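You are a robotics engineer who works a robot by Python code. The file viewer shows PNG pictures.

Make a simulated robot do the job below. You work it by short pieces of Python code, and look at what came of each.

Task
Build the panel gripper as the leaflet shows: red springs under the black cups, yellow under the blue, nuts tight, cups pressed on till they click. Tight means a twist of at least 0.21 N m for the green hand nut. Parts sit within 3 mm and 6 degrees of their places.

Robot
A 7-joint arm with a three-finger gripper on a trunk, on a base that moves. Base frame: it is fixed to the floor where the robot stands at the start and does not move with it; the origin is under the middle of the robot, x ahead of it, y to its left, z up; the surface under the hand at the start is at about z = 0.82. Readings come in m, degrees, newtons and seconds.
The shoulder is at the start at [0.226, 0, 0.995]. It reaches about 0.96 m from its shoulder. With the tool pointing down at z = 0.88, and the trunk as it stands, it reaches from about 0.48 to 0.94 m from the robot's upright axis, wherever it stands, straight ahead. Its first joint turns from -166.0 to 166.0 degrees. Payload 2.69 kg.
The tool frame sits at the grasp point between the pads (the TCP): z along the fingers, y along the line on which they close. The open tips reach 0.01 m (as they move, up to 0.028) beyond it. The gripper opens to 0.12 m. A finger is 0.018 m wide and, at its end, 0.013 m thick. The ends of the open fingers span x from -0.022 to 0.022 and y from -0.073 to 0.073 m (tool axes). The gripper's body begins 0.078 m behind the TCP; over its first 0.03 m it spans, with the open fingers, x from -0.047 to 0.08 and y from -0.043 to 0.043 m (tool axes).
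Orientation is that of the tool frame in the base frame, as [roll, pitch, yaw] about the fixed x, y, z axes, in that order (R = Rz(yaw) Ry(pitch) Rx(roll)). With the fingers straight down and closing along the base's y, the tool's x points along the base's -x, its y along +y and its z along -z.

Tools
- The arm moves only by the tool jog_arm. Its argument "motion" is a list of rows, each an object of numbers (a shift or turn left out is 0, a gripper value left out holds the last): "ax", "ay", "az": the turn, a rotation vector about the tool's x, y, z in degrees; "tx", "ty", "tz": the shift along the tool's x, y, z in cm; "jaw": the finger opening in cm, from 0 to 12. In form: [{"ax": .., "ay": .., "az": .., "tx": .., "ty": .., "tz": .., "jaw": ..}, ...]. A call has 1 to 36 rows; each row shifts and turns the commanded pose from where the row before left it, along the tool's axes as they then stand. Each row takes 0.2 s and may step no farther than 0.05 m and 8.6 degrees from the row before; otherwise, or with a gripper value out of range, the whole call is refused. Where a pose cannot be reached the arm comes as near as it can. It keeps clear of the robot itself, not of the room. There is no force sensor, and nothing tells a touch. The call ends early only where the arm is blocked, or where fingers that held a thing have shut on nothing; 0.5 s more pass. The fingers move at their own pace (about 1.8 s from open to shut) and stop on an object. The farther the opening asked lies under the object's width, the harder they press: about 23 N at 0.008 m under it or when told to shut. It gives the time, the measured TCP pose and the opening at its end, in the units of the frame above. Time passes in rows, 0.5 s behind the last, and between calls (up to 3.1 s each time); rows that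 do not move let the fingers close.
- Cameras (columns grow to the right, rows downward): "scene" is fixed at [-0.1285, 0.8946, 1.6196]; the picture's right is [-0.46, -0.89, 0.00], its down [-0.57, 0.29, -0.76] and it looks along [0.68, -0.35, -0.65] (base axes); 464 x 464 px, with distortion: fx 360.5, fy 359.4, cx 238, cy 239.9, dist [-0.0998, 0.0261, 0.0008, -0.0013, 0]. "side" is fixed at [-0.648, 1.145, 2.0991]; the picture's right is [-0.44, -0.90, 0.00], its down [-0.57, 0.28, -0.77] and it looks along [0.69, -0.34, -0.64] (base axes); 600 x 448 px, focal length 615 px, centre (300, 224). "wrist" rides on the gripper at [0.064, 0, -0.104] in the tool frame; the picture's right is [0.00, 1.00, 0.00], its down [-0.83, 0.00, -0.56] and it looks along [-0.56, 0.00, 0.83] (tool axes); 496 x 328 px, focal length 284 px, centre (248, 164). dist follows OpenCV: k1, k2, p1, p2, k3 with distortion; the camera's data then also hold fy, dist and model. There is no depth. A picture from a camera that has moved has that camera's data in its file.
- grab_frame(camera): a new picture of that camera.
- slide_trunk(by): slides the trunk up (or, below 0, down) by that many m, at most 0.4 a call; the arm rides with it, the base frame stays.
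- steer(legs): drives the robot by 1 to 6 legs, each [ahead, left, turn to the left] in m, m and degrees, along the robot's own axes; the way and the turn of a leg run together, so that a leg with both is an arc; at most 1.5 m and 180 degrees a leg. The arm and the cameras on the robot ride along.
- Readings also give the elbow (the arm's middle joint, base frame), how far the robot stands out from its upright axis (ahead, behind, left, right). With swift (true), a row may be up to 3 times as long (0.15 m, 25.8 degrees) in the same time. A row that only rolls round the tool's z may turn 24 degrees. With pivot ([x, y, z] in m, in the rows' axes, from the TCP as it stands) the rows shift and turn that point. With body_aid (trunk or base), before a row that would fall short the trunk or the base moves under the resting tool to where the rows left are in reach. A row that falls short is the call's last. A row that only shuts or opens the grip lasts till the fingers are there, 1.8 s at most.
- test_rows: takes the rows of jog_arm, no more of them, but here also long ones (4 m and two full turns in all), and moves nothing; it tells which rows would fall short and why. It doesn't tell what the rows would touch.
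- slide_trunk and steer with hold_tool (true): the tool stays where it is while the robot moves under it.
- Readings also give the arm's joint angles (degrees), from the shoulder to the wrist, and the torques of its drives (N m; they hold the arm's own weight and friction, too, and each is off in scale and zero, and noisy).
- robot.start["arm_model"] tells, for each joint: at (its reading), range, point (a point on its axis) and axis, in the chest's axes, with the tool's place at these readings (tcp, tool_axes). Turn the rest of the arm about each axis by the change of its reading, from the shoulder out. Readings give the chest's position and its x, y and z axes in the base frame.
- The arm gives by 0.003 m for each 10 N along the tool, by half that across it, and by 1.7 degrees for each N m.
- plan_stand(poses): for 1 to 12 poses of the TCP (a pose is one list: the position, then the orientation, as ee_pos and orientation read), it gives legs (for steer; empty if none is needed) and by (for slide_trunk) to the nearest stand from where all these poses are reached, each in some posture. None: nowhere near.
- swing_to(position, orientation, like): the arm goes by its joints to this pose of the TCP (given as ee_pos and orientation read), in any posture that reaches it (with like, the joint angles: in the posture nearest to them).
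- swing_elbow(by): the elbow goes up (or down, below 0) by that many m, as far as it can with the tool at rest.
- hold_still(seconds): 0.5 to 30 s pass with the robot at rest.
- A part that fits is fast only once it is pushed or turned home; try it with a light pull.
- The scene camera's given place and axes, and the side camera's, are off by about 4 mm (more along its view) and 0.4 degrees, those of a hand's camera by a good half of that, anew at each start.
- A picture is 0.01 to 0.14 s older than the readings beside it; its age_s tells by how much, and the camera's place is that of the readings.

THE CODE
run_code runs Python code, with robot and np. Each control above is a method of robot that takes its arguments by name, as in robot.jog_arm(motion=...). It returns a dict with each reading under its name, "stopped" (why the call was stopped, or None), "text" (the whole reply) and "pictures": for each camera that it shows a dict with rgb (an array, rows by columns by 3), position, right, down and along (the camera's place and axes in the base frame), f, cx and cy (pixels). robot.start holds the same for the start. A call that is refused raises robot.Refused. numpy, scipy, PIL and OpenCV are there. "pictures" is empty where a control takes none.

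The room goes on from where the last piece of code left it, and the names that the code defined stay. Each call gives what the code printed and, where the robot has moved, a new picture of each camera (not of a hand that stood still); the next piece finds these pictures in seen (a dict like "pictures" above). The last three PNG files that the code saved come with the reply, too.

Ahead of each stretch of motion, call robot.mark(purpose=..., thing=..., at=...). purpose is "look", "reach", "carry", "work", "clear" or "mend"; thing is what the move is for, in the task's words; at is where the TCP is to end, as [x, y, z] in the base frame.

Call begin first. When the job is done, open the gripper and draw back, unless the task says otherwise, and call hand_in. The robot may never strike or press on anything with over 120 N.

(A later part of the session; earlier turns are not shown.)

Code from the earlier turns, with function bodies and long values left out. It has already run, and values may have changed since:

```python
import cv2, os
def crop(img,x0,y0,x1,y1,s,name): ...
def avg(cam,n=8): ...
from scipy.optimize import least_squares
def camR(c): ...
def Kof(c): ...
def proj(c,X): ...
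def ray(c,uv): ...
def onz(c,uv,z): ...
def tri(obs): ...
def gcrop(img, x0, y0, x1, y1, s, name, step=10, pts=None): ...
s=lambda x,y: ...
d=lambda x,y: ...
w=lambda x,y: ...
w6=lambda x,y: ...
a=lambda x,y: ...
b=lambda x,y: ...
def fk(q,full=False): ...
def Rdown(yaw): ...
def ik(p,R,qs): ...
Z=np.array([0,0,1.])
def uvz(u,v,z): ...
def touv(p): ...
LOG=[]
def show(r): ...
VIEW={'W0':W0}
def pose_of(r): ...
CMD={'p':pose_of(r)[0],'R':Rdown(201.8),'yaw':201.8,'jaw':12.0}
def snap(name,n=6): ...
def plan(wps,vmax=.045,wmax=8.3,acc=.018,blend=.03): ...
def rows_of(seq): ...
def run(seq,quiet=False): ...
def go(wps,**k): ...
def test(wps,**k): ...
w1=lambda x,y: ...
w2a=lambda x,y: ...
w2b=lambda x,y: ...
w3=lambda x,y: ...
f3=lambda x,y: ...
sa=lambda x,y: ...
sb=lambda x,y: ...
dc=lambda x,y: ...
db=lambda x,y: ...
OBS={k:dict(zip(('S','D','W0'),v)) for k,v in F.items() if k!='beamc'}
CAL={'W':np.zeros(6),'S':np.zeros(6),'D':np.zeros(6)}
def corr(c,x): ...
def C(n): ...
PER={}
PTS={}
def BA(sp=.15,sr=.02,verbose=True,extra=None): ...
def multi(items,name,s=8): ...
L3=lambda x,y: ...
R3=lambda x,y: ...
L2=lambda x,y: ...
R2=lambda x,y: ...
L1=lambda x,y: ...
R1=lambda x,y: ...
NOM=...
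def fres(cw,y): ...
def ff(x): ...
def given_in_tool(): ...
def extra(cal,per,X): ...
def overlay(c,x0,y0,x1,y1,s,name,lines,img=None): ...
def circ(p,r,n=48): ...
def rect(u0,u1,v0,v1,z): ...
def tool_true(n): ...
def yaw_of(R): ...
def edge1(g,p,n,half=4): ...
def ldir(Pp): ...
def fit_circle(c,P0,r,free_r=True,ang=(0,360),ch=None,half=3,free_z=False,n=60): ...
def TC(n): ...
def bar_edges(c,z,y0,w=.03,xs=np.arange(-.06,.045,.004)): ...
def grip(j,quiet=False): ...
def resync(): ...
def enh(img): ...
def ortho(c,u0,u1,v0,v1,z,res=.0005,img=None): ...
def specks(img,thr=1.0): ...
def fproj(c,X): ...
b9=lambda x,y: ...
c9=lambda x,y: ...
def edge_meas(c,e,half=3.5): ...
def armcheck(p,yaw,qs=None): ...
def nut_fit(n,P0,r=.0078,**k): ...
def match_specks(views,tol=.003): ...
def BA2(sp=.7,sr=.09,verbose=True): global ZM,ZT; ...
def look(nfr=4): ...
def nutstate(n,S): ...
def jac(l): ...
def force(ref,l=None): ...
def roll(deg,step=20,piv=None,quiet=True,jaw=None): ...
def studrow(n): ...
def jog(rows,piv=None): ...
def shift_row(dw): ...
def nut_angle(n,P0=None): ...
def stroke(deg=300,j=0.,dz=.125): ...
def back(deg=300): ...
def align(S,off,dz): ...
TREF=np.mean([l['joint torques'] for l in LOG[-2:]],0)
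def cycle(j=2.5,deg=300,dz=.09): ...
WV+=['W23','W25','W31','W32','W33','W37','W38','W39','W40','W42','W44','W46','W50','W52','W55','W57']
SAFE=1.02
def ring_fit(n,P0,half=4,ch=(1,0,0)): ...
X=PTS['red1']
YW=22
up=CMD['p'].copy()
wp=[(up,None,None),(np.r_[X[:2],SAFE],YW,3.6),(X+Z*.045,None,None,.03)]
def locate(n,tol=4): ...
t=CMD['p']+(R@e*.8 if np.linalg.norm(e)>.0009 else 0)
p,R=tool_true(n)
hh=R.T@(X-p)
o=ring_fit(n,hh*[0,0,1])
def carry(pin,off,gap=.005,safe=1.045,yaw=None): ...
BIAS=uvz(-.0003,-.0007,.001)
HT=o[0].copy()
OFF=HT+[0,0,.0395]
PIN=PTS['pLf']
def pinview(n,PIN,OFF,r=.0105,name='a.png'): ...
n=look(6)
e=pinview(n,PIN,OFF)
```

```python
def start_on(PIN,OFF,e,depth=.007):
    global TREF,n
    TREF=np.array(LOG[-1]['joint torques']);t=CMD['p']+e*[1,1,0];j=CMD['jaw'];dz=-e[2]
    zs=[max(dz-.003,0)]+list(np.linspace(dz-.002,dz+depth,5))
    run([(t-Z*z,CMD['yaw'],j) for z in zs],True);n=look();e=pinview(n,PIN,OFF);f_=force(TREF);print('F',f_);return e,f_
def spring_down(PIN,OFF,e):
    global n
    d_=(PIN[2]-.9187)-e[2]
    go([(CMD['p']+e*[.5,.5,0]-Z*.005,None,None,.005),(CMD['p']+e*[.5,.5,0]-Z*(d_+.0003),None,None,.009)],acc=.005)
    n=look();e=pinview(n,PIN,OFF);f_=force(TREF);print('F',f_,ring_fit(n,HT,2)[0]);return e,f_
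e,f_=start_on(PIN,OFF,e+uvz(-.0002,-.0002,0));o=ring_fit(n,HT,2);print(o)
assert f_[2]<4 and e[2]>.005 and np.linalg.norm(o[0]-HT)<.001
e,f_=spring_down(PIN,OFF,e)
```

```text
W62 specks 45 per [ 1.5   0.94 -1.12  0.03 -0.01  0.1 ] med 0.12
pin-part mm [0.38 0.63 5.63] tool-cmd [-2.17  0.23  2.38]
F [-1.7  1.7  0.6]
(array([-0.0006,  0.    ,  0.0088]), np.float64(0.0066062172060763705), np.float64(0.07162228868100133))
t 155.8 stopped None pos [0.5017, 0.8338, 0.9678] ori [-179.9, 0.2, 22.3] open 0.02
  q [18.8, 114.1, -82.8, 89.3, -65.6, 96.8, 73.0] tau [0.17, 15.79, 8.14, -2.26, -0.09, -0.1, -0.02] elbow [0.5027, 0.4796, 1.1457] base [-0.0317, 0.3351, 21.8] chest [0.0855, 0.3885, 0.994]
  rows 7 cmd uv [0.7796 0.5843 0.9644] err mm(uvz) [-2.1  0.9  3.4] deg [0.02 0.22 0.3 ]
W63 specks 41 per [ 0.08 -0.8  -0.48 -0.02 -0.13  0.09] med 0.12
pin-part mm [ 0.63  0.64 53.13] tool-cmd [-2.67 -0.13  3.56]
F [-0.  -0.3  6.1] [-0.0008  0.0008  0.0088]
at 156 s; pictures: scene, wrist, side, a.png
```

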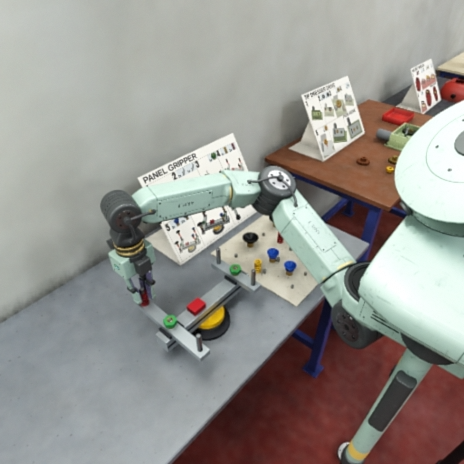

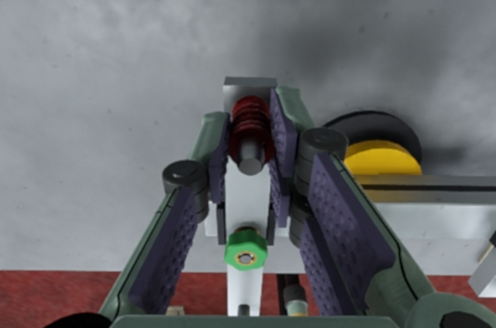

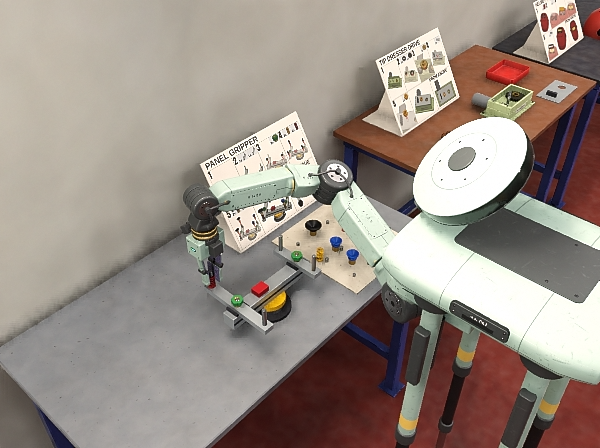

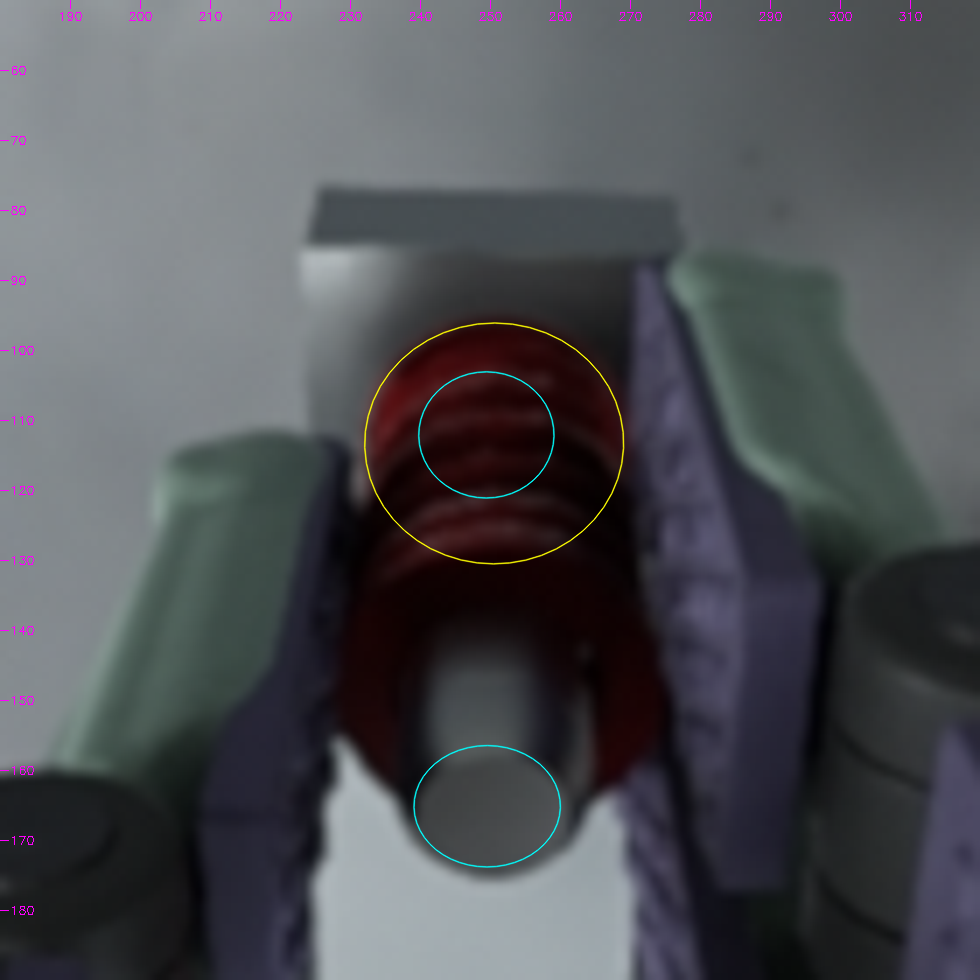

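```python
OBS['pLf'][n]=(250.3,166.7);WV+=['W58','W59','W61','W63']
def leave_to(X,thing,last,jaw_rel,jaw,hover,safe,yaw=None,hold=.009):
    up=CMD['p'].copy();up[2]=safe
    robot.mark(purpose='clear',thing=last,at=list(up));grip(jaw_rel,True)
    robot.mark(purpose='reach',thing=thing,at=list(X+Z*hold))
    go([(up,None,None),(np.r_[X[:2],safe-.01],yaw,jaw),(X+Z*hover,None,None,.03)],vmax=.042,blend=.035)
def spring_pick(X):
    global n,HT,OFF
    n=look();p,R=tool_true(n);hh=R.T@(X-p);o=ring_fit(n,hh);print(hh,o);assert abs(o[1]-.0064)<.0005 and o[2]<.25
    t=CMD['p']+R@(o[0]-[0,.0003,.009]);go([(t,None,None,.012)],acc=.008)
    n=look();p,R=tool_true(n);hh=R.T@(X-p);o=ring_fit(n,hh*[0,0,1],5);print(hh,o);assert abs(o[1]-.0064)<.0005 and o[2]<.25
    e=(o[0]-[-.0003,.0003,0])*[1,1,0];t=CMD['p']+(R@e*.8 if np.linalg.norm(e)>.0009 else 0)
    run([(t,CMD['yaw'],1.2)]*3,True);print('open',LOG[-1]['opening']);assert LOG[-1]['opening']>.018
    n=look();p,R=tool_true(n);h2=R.T@(X-p);o=ring_fit(n,(hh+h2)/2*[0,0,1]);print(o);HT=o[0].copy();OFF=HT+[0,0,.0395]
    overlay(TC(n),190,80,310,190,6,'b.png',[circ(o[0],o[1]),circ(o[0],.0105),circ(OFF,.0105)])
X=PTS['red2'];PIN=PTS['pLn']
leave_to(X,'second red spring','red spring',3.6,3.6,.045,1.03)
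spring_pick(X)
robot.mark(purpose='carry',thing='second red spring',at=list(np.r_[PIN[:2],.9187+OFF[2]]))
BIAS=uvz(-.0012,0,.0015)
carry(PIN,OFF);n=look(6);print(ring_fit(n,HT,2));e=pinview(n,PIN,OFF)
```

```text
t 160.8 stopped None pos [0.6432, 0.3408, 0.9109] ori [-179.8, 0.1, 22.3] open 0.036
  q [86.4, 102.8, -77.3, 104.6, -74.1, 98.7, 20.3] tau [-0.01, 16.78, 10.83, -1.83, -0.06, -0.08, -0.06] elbow [0.3584, 0.124, 1.0826] base [-0.0318, 0.3351, 21.8] chest [0.0856, 0.388, 0.9953]
  rows 19 cmd uv [0.7205 0.0733 0.9095] err mm(uvz) [3.5 1.7 1.4] deg [0.15 0.17 0.3 ]
W64 specks 13 per [ 0.   -1.09 -0.99  0.02 -0.09  0.15] med 0.14
[-0.0017 -0.0005  0.0465] (array([-0.0015, -0.0014,  0.0465]), np.float64(0.0063675238178738545), np.float64(0.0629572156483531))
t 162.0 stopped None pos [0.6398, 0.3405, 0.874] ori [-179.8, 0.1, 22.3] open 0.036
  q [87.2, 100.2, -80.5, 107.5, -77.1, 95.8, 21.3] tau [0.11, 16.6, 10.95, -1.27, -0.17, -0.17, -0.09] elbow [0.3594, 0.1176, 1.066] base [-0.0318, 0.3351, 21.8] chest [0.0856, 0.388, 0.9953]
  rows 4 cmd uv [0.7189 0.0751 0.8719] err mm(uvz) [1.8 0.9 2.1] deg [0.15 0.17 0.3 ]
W65 specks 13 per [ 1.02 -0.77  0.26 -0.04  0.03  0.09] med 0.14
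[0.0008 0.0012 0.0093] (array([0.0007, 0.0006, 0.0093]), np.float64(0.006314914257967677), np.float64(0.11483074274799224))
open 0.0208
W66 specks 11 per [ 0.67 -0.81 -0.27 -0.04  0.02  0.09] med 0.08
(array([0.    , 0.0003, 0.0091]), np.float64(0.00644755907612949), np.float64(0.13947548424845646))
t 168.0 stopped None pos [0.3148, 0.7607, 1.0259] ori [-179.9, 0.1, 22.3] open 0.0208
  q [20.9, 115.8, -62.0, 114.4, -54.2, 101.7, 103.4] tau [0.28, 12.62, 9.16, -4.46, -0.1, -0.13, -0.08] elbow [0.4924, 0.4618, 1.167] base [-0.0318, 0.3351, 21.8] chest [0.0857, 0.3881, 0.9952]
  rows 21 cmd uv [0.5773 0.5878 1.0248] err mm(uvz) [-0.5 -0.4  1.1] deg [0.05 0.13 0.3 ]
W67 specks 29 per [ 1.15 -0.32 -0.39  0.05 -0.01  0.14] med 0.14
(array([0.0005, 0.0002, 0.0091]), np.float64(0.006324439918442655), np.float64(0.10693518889054238))
pin-part mm [-0.41  0.87 -4.8 ] tool-cmd [-0.74 -0.92  1.3 ]
at 168 s; pictures: scene, wrist, side, b.png, a.png
```

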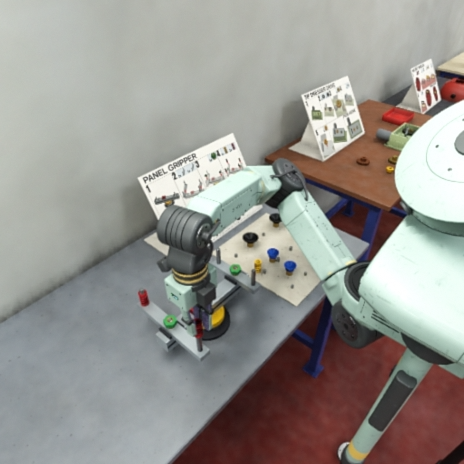

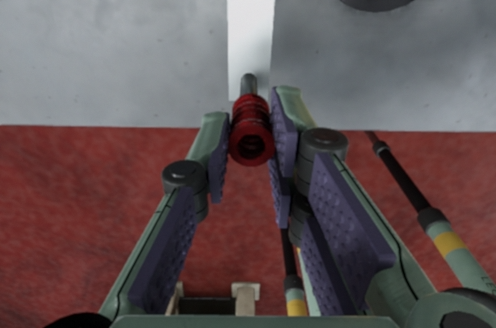

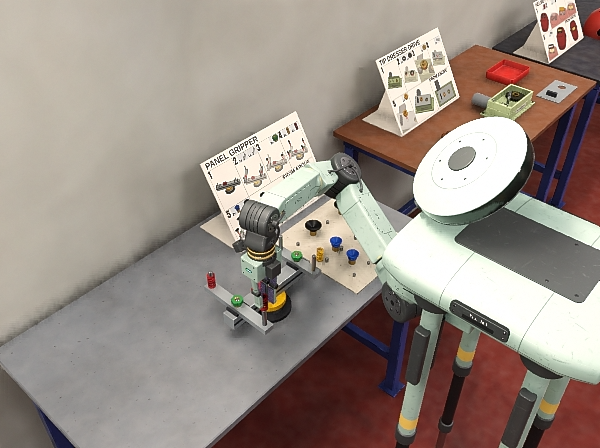

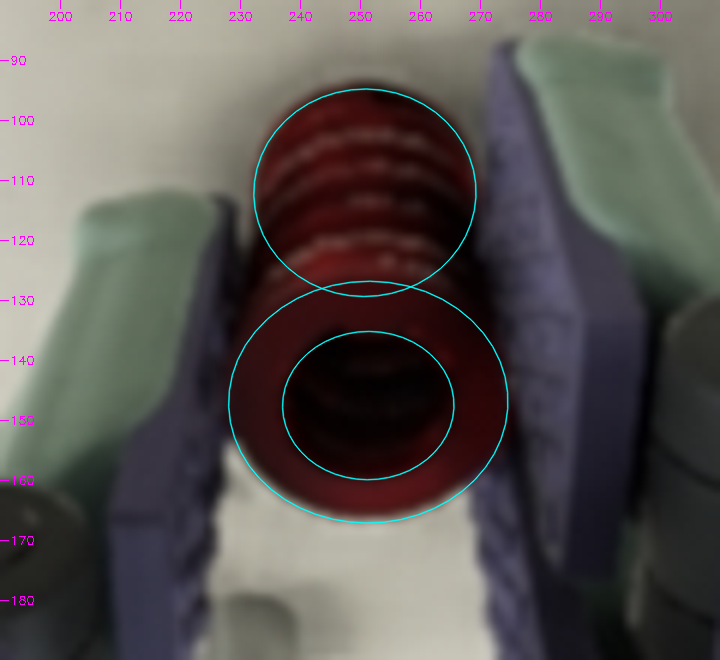

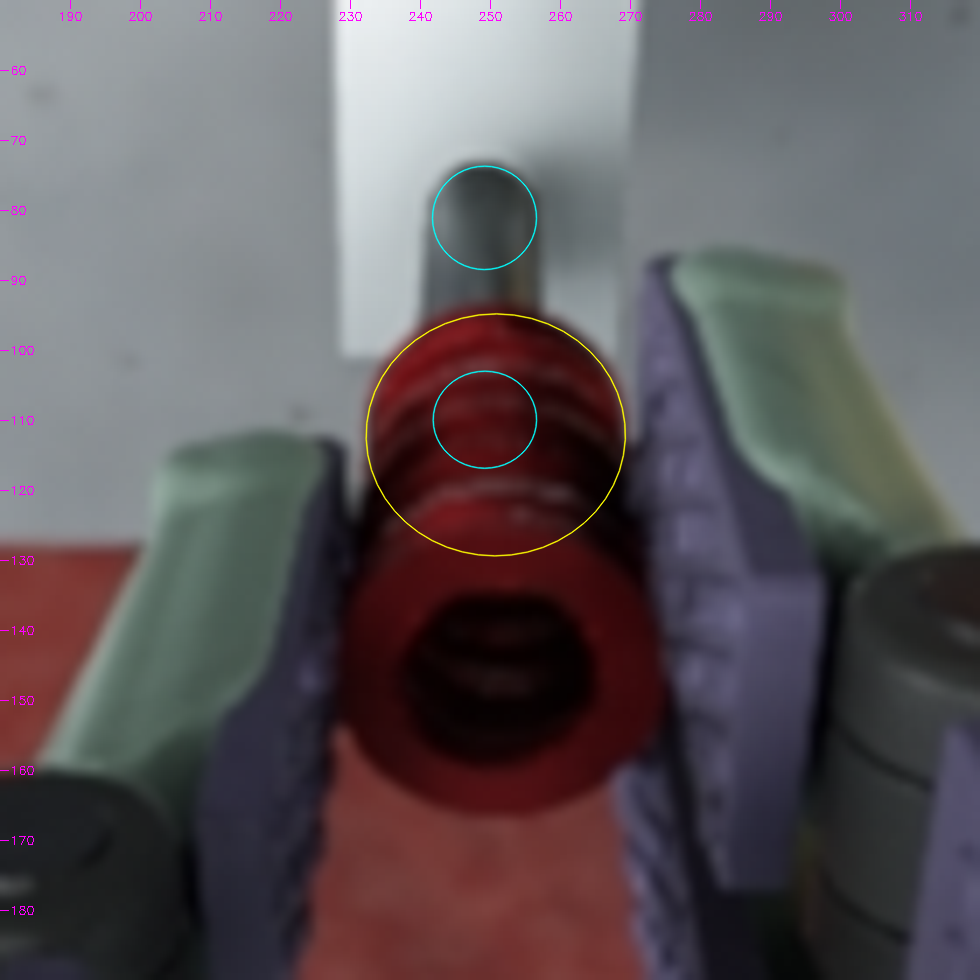

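```python
HT[0]=.0005;OFF=HT+[0,0,.0395];e=pinview(n,PIN,OFF);WV+=['W64','W65','W67']
e,f_=start_on(PIN,OFF,e);o=ring_fit(n,HT,2);print(o)
assert f_[2]<4 and e[2]>.005 and np.linalg.norm(o[0]-HT)<.001
e,f_=spring_down(PIN,OFF,e);os.replace('a.png','c.png');NL=n
assert e[2]>.051
X=PTS['yel1'];PIN=PTS['pSn']
leave_to(X,'yellow spring','second red spring',3.6,3.6,.045,1.03)
spring_pick(X)
robot.mark(purpose='carry',thing='yellow spring',at=list(np.r_[PIN[:2],.9187+OFF[2]]))
BIAS=uvz(0,-.0003,.0015)
carry(PIN,OFF);n=look(6);print(ring_fit(n,HT,2));e=pinview(n,PIN,OFF)
```

```text
pin-part mm [-0.86  0.87 -4.8 ] tool-cmd [-0.74 -0.92  1.3 ]
W68 specks 29 per [-0.01 -0.25 -0.51  0.05  0.04  0.11] med 0.11
pin-part mm [ 0.59 -0.27  7.15] tool-cmd [-1.41 -0.7   1.15]
F [ 0.6 -0.6  0.7]
(array([0.0005, 0.0001, 0.0091]), np.float64(0.006336955452770431), np.float64(0.08283979573508365))
t 171.2 stopped None pos [0.3129, 0.7615, 0.9682] ori [-179.9, 0.1, 22.3] open 0.0208
  q [21.5, 112.7, -67.6, 120.7, -59.0, 95.9, 105.0] tau [-0.78, 13.06, 8.39, -3.82, -0.01, -0.06, -0.12] elbow [0.503, 0.4569, 1.146] base [-0.0318, 0.3351, 21.8] chest [0.0855, 0.3879, 0.9953]
  rows 7 cmd uv [0.5767 0.5885 0.9658] err mm(uvz) [-1.4  0.3  2.4] deg [0.05 0.13 0.3 ]
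W69 specks 19 per [-0.05  0.13 -1.21  0.01 -0.08  0.15] med 0.11
pin-part mm [ 0.53  0.13 53.57] tool-cmd [-1.5  -0.96  1.88]
F [0.7 0.1 1.9] [0.0015 0.0006 0.0091]
t 175.4 stopped None pos [0.5528, 0.4774, 0.9099] ori [-179.9, 0.1, 22.3] open 0.0358
  q [78.4, 104.9, -73.1, 122.5, -68.2, 95.7, 46.9] tau [0.18, 13.95, 9.89, -2.66, -0.02, 0.01, -0.08] elbow [0.3994, 0.1547, 1.0978] base [-0.0318, 0.3351, 21.8] chest [0.0854, 0.3871, 0.9945]
  rows 15 cmd uv [0.6911 0.2338 0.9095] err mm(uvz) [0.3 1.8 0.4] deg [0.05 0.13 0.3 ]
W70 specks 18 per [ 1.16  0.45 -0.43 -0.05 -0.01  0.09] med 0.17
[-0.0005 -0.0002  0.0456] (array([-0.0007, -0.0002,  0.0456]), np.float64(0.00628941713926125), np.float64(0.08558407329123863))
t 176.6 stopped None pos [0.552, 0.4781, 0.8746] ori [-179.9, 0.1, 22.3] open 0.0358
  q [78.5, 102.7, -77.3, 124.9, -72.2, 92.8, 47.8] tau [-0.05, 13.75, 9.64, -2.37, -0.12, -0.2, -0.06] elbow [0.3994, 0.1515, 1.0806] base [-0.0318, 0.3351, 21.8] chest [0.0854, 0.3871, 0.9945]
  rows 4 cmd uv [0.6904 0.2344 0.8729] err mm(uvz) [0.6 2.1 1.7] deg [0.05 0.13 0.3 ]
W71 specks 15 per [ 1.    0.94 -0.71  0.    0.    0.09] med 0.29
[0.0004 0.001  0.01  ] (array([-0.0001,  0.0012,  0.01  ]), np.float64(0.006515099806692515), np.float64(0.09415799400506888))
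open 0.0205
W72 specks 22 per [ 0.05  0.88  0.43 -0.04 -0.04  0.06] med 0.24
(array([-0.0002,  0.0006,  0.0096]), np.float64(0.006572853915179563), np.float64(0.16272126715580768))
t 180.4 stopped None pos [0.4344, 0.5609, 1.0266] ori [-179.9, 0.1, 22.4] open 0.0205
  q [68.1, 114.3, -52.8, 125.1, -47.8, 102.3, 69.6] tau [-0.53, 11.34, 7.3, -5.72, -0.02, -0.11, -0.04] elbow [0.4179, 0.2121, 1.1625] base [-0.0318, 0.3351, 21.8] chest [0.0854, 0.3871, 0.9947]
  rows 11 cmd uv [0.6129 0.3572 1.0253] err mm(uvz) [0.  0.1 1.3] deg [0.05 0.13 0.4 ]
W73 specks 18 per [ 0.1  -0.53  0.4   0.04 -0.04  0.08] med 0.2
(array([0.0001, 0.0004, 0.0096]), np.float64(0.006357283624660174), np.float64(0.16154942309619436))
pin-part mm [ 1.72  0.18 -4.87] tool-cmd [-1.65 -0.56  1.37]
at 180 s; pictures: scene, wrist, side, c.png, b.png, a.png
```

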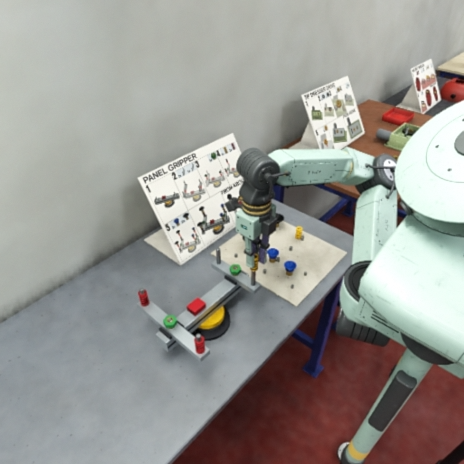

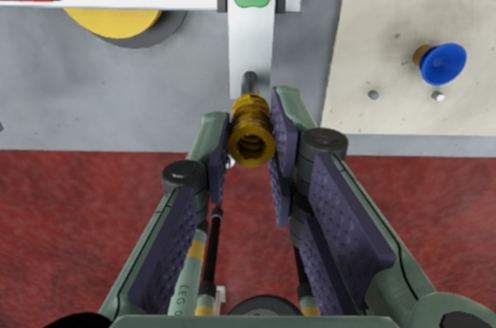

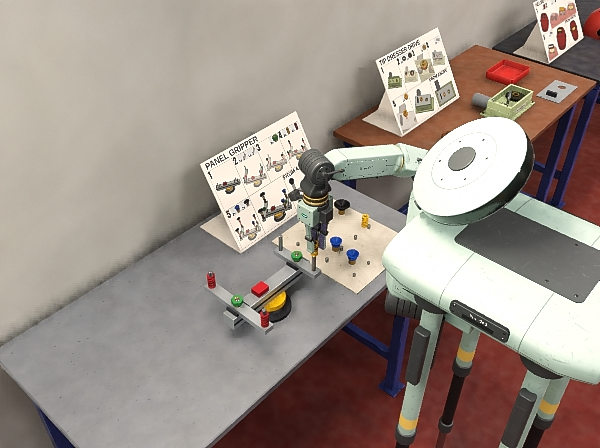

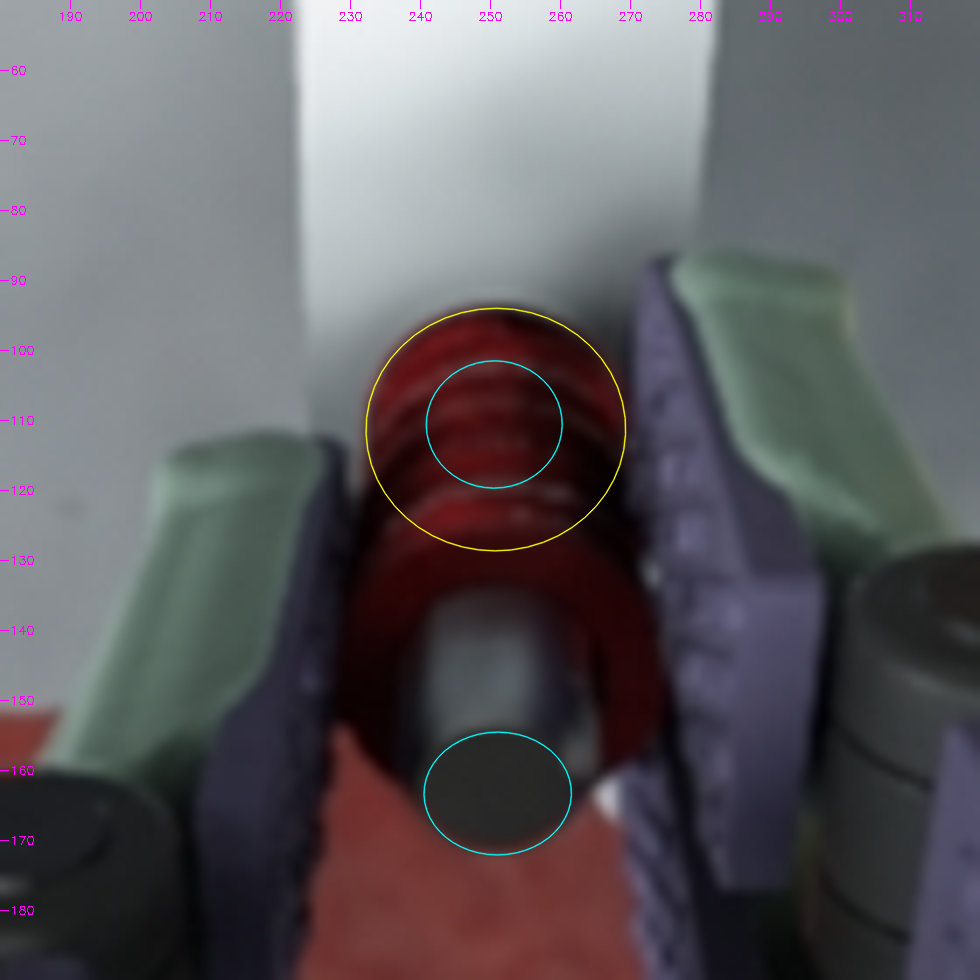

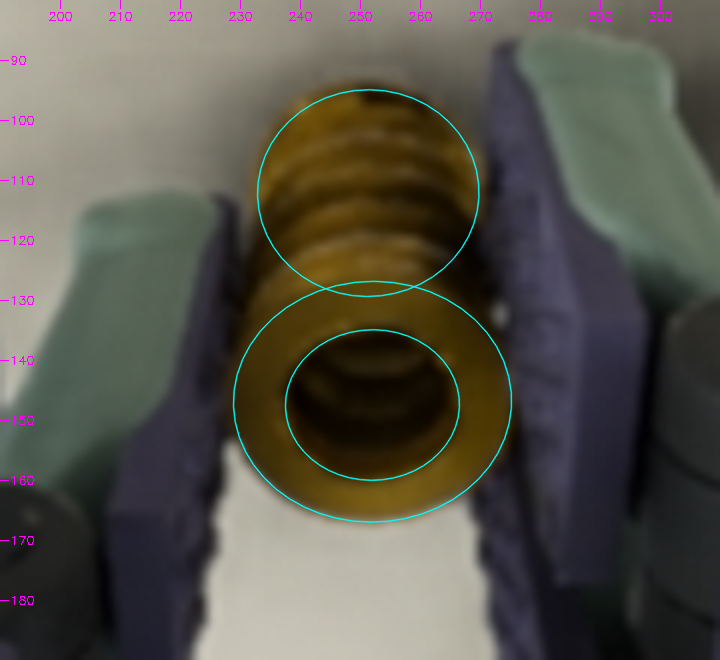

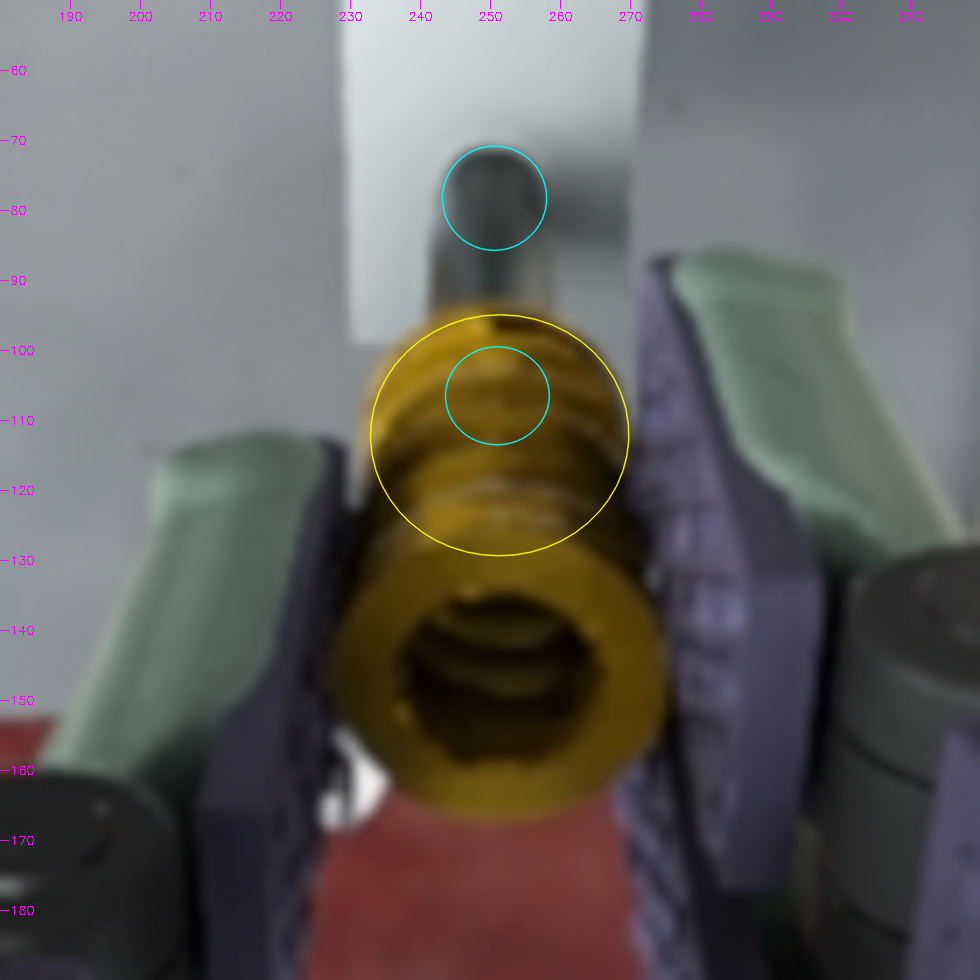

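```python
OBS['pLn'][NL]=(251,162.6);WV+=[NL,'W70','W71','W73']
HT=np.array([.0005,.0003,.0091]);OFF=HT+[0,0,.0395];e=pinview(n,PIN,OFF)
e,f_=start_on(PIN,OFF,e+uvz(-.0003,.0002,0));o=ring_fit(n,HT,2);print(o)
assert f_[2]<4 and e[2]>.005 and np.linalg.norm(o[0]-HT)<.001
e,f_=spring_down(PIN,OFF,e);os.replace('a.png','c.png');NL=n
assert e[2]>.051
X=PTS['yel2'];PIN=PTS['pSf']
leave_to(X,'second yellow spring','yellow spring',3.6,3.6,.045,1.03)
spring_pick(X)
robot.mark(purpose='carry',thing='second yellow spring',at=list(np.r_[PIN[:2],.9187+OFF[2]]))
BIAS=uvz(-.0008,-.0005,.0015)
carry(PIN,OFF);n=look(6);o=ring_fit(n,HT,2);print(o);HT=o[0].copy();OFF=HT+[0,0,.0395];e=pinview(n,PIN,OFF)
```

```text
pin-part mm [ 1.02 -0.16 -5.32] tool-cmd [-1.65 -0.56  1.37]
W74 specks 15 per [-0.01 -0.48 -0.51  0.06 -0.03  0.11] med 0.13
pin-part mm [-0.42 -0.21  6.16] tool-cmd [-0.74 -0.59  2.21]
F [-3.8  1.   0.7]
(array([0.0003, 0.0002, 0.0091]), np.float64(0.006592768504669721), np.float64(0.16449158356685512))
t 183.3 stopped None pos [0.4364, 0.5607, 0.9666] ori [-179.9, 0.0, 22.2] open 0.0205
  q [68.7, 111.0, -59.2, 132.1, -53.7, 96.5, 70.9] tau [-0.38, 10.3, 6.22, -3.94, -0.33, -0.33, -0.05] elbow [0.4273, 0.2056, 1.1396] base [-0.0318, 0.3351, 21.8] chest [0.0852, 0.387, 0.9949]
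  rows 7 cmd uv [0.6134 0.3571 0.9648] err mm(uvz) [ 1.3 -0.7  1.8] deg [0.09 0.04 0.2 ]
W75 specks 13 per [-0.51  0.91 -1.03 -0.04 -0.12  0.15] med 0.18
pin-part mm [ 0.28 -0.32 53.59] tool-cmd [-1.49 -0.39  2.93]
F [-1.2 -0.5  7.3] [0.0015 0.0004 0.0091]
t 187.5 stopped None pos [0.6315, 0.273, 0.9115] ori [-179.9, -0.1, 22.2] open 0.0357
  q [94.3, 104.1, -78.7, 103.5, -73.4, 97.4, 11.2] tau [-0.33, 16.75, 10.42, -1.91, -0.17, -0.15, -0.07] elbow [0.316, 0.1028, 1.0879] base [-0.0318, 0.3351, 21.8] chest [0.0854, 0.3883, 0.9958]
  rows 15 cmd uv [0.6866 0.015  0.9095] err mm(uvz) [1.2 1.6 2. ] deg [ 0.13 -0.06  0.2 ]
W76 specks 3 per [ 0.26 -0.53 -0.12  0.   -0.03  0.06] med 0.24
[-0.     -0.      0.0466] (array([-0.0004, -0.0003,  0.0466]), np.float64(0.006334107689550955), np.float64(0.07237113006697357))
t 188.7 stopped None pos [0.6304, 0.274, 0.8726] ori [-179.9, -0.1, 22.2] open 0.0357
  q [94.7, 101.5, -81.9, 105.9, -76.6, 94.5, 12.0] tau [-0.24, 16.88, 10.88, -1.43, -0.14, -0.1, -0.04] elbow [0.3111, 0.0998, 1.0714] base [-0.0318, 0.3351, 21.8] chest [0.0854, 0.3883, 0.9958]
  rows 4 cmd uv [0.6863 0.0157 0.8719] err mm(uvz) [0.9 2.2 0.7] deg [ 0.13 -0.06  0.2 ]
W77 specks 2 per [-0.45  0.1  -0.32  0.01 -0.02 -0.02] med 0.26
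[0.0007 0.0016 0.0088] (array([0.0001, 0.0004, 0.0088]), np.float64(0.006611707469027053), np.float64(0.1510289971918331))
open 0.0201
W78 specks 3 per [ 0.54  0.22  0.06 -0.01  0.01  0.01] med 0.27
(array([0.0002, 0.0006, 0.0086]), np.float64(0.006442477279599781), np.float64(0.16951188138378304))
t 193.6 stopped None pos [0.5505, 0.608, 1.0254] ori [-179.9, -0.1, 22.2] open 0.0201
  q [57.0, 117.3, -68.2, 105.4, -57.2, 101.2, 56.7] tau [-0.11, 13.83, 9.39, -4.25, -0.07, -0.19, -0.07] elbow [0.4552, 0.2692, 1.1725] base [-0.0318, 0.3351, 21.8] chest [0.0856, 0.3869, 0.9954]
  rows 16 cmd uv [0.7375 0.3571 1.0244] err mm(uvz) [0.7 0.4 1. ] deg [ 0.13 -0.06  0.2 ]
W79 specks 32 per [-0.05  1.14  0.44 -0.07 -0.08  0.17] med 0.29
(array([0.0001, 0.0004, 0.0086]), np.float64(0.006650018526520269), np.float64(0.20087874416256127))
pin-part mm [-0.01 -0.41 -5.06] tool-cmd [-0.7  -0.36  1.56]
at 194 s; pictures: scene, wrist, side, c.png, b.png, a.png
```

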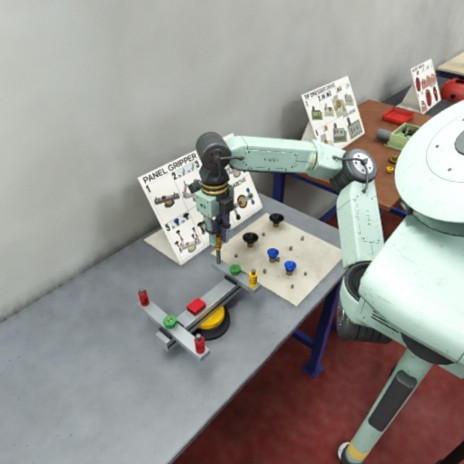

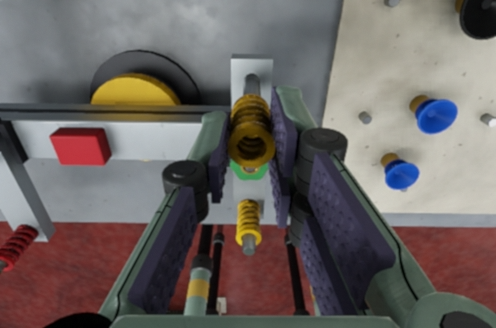

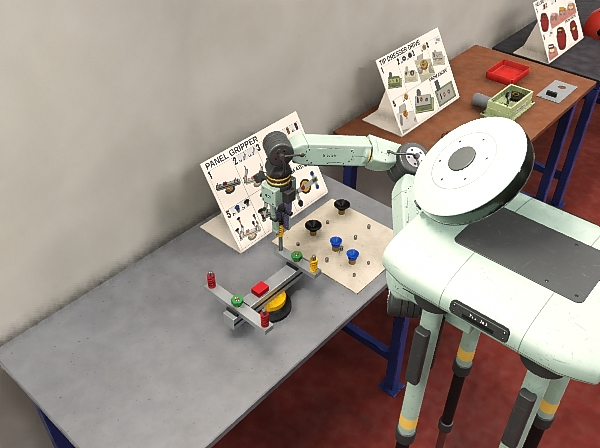

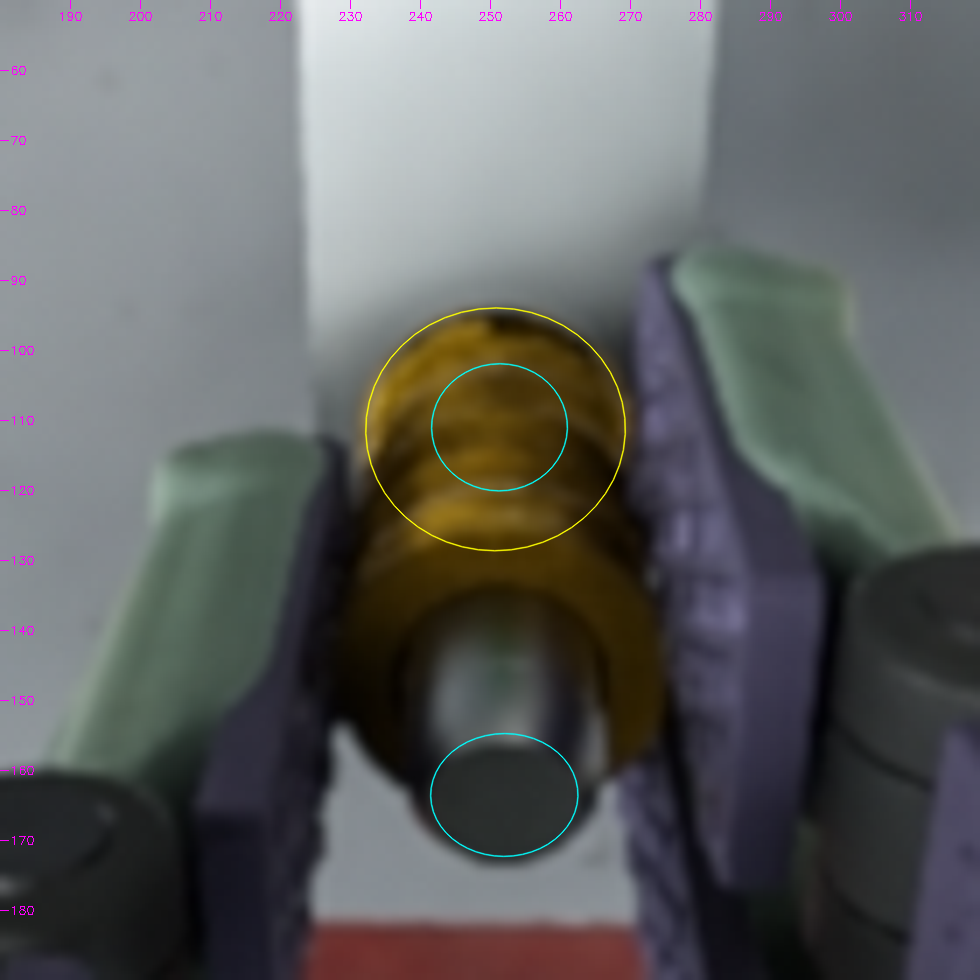

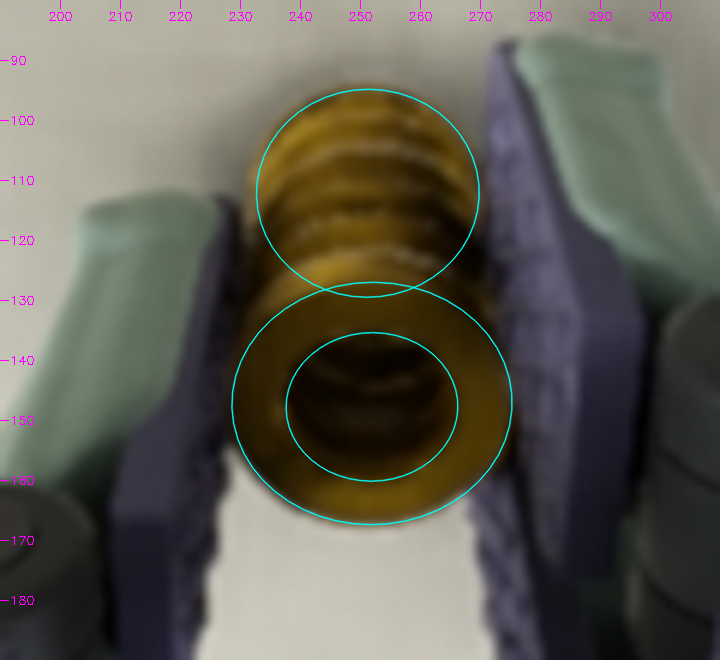

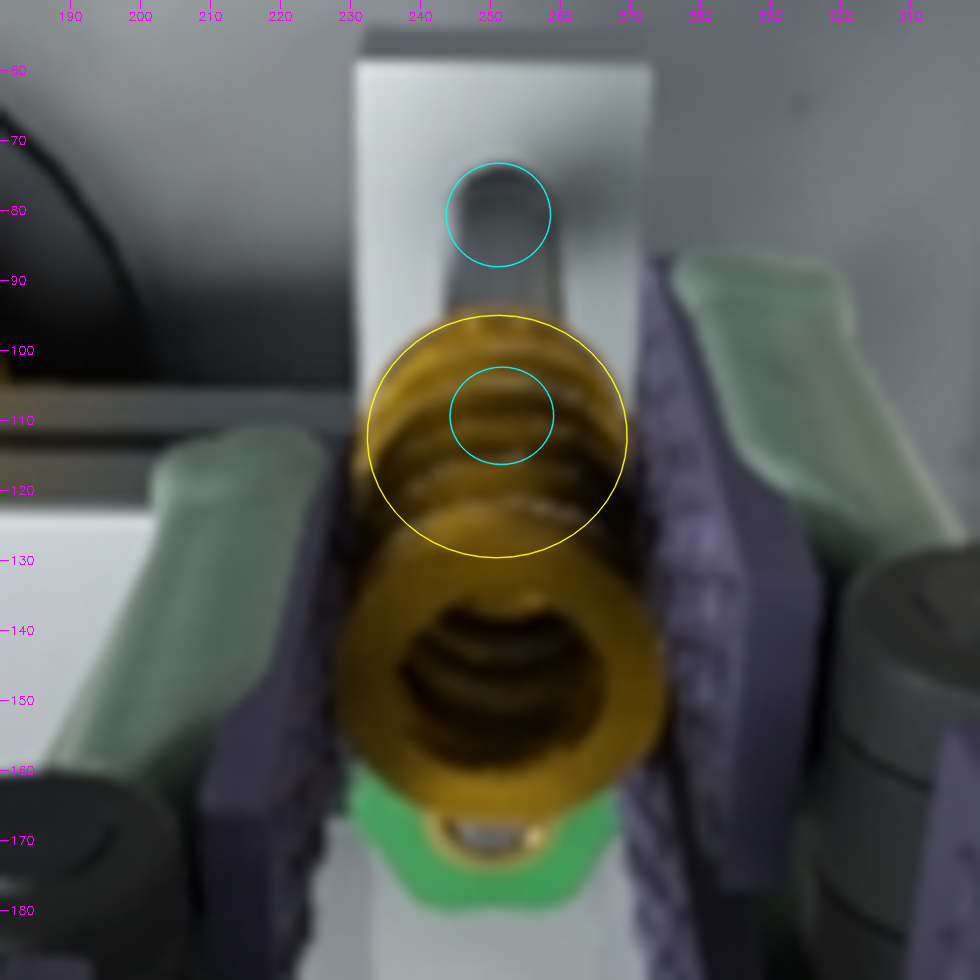

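```python
OBS['pSn'][NL]=(251.8,164.6);WV+=[NL,'W76','W77','W79']
e,f_=start_on(PIN,OFF,e+uvz(-.0003,-.0002,0));o=ring_fit(n,HT,2);print(o)
assert f_[2]<4 and e[2]>.005 and np.linalg.norm(o[0]-HT)<.001
e,f_=spring_down(PIN,OFF,e);os.replace('a.png','c.png');NL=n
def around(v,k,hw=40):
    u_=proj(C(v),PTS[k]-Z*.018);x0=int(max(0,min(496-2*hw,u_[0]-hw)));y0=int(max(0,min(328-2*hw,u_[1]-hw)));return (VIEW[v]['rgb'],x0,y0,x0+2*hw,y0+2*hw)
for k in('blu1','blu2','blk1','blk2'):
    L=[]
    for v in VIEW:
        if v[0]!='W':continue
        c=C(v);d_=PTS[k]-c['position'];u_=proj(c,PTS[k])
        if d_@c['along']>0 and 20<u_[0]<476 and 20<u_[1]<300: L.append((round(np.degrees(np.arccos(-d_[2]/np.linalg.norm(d_)))),v,round(np.linalg.norm(d_),2),u_.round().tolist()))
    print(k,[(a_,b_,float(c_),d_) for a_,b_,c_,d_ in sorted(L)[::-1][:9]])
multi([around('W2','blu2',30),around('W31','blu1',30),around('W73','blu2',30)],'a.png',8)
```

```text
W80 specks 30 per [-0.05 -0.06 -0.14 -0.03 -0.01  0.01] med 0.19
pin-part mm [ 0.31 -0.04  7.23] tool-cmd [-0.71 -0.11  1.33]
F [0.3 0.1 0.2]
(array([0.0001, 0.0005, 0.0086]), np.float64(0.006679454178333081), np.float64(0.13186405485907754))
t 197.0 stopped None pos [0.5507, 0.6064, 0.9671] ori [-179.8, -0.1, 22.2] open 0.0201
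  q [57.9, 113.6, -72.9, 111.7, -61.6, 95.8, 58.4] tau [-1.11, 13.57, 8.43, -3.53, -0.12, 0.02, -0.04] elbow [0.4625, 0.2604, 1.1483] base [-0.0318, 0.3351, 21.8] chest [0.0855, 0.3868, 0.9955]
  rows 7 cmd uv [0.7373 0.3565 0.9652] err mm(uvz) [ 0.4 -0.5  1.9] deg [ 0.22 -0.02  0.2 ]
W81 specks 25 per [ 0.96 -0.29  0.85  0.02 -0.13  0.14] med 0.27
pin-part mm [ 0.07  0.18 53.8 ] tool-cmd [-0.64 -0.29  1.84]
F [0.4 0.1 2.7] [0.001  0.0002 0.0086]
blu1 [(52, 'W31', 0.32, [256.0, 258.0]), (51, 'W66', 0.18, [75.0, 205.0]), (50, 'W65', 0.18, [75.0, 203.0]), (50, 'W60', 0.18, [366.0, 228.0]), (50, 'W59', 0.18, [366.0, 227.0]), (47, 'W81', 0.31, [475.0, 147.0]), (43, 'W64', 0.21, [103.0, 167.0]), (42, 'W80', 0.34, [444.0, 123.0]), (42, 'W58', 0.2, [345.0, 187.0])]
blu2 [(64, 'W2', 0.54, [26.0, 286.0]), (61, 'W66', 0.23, [92.0, 287.0]), (61, 'W65', 0.23, [92.0, 287.0]), (54, 'W72', 0.19, [338.0, 261.0]), (54, 'W71', 0.19, [338.0, 260.0]), (54, 'W64', 0.26, [113.0, 245.0]), (53, 'W58', 0.25, [311.0, 259.0]), (52, 'W81', 0.33, [428.0, 213.0]), (52, 'W31', 0.32, [185.0, 250.0])]
blk1 [(55, 'W31', 0.35, [346.0, 265.0]), (55, 'W19', 0.32, [21.0, 212.0]), (52, 'W18', 0.33, [35.0, 197.0]), (51, 'W17', 0.34, [43.0, 189.0]), (46, 'W0', 0.56, [284.0, 227.0]), (45, 'W22', 0.14, [83.0, 168.0]), (45, 'W21', 0.14, [83.0, 170.0]), (36, 'W20', 0.17, [120.0, 133.0]), (35, 'W60', 0.14, [460.0, 33.0])]
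blk2 [(50, 'W0', 0.6, [216.0, 245.0])]
at 197 s; pictures: scene, wrist, side, c.png, a.png
```

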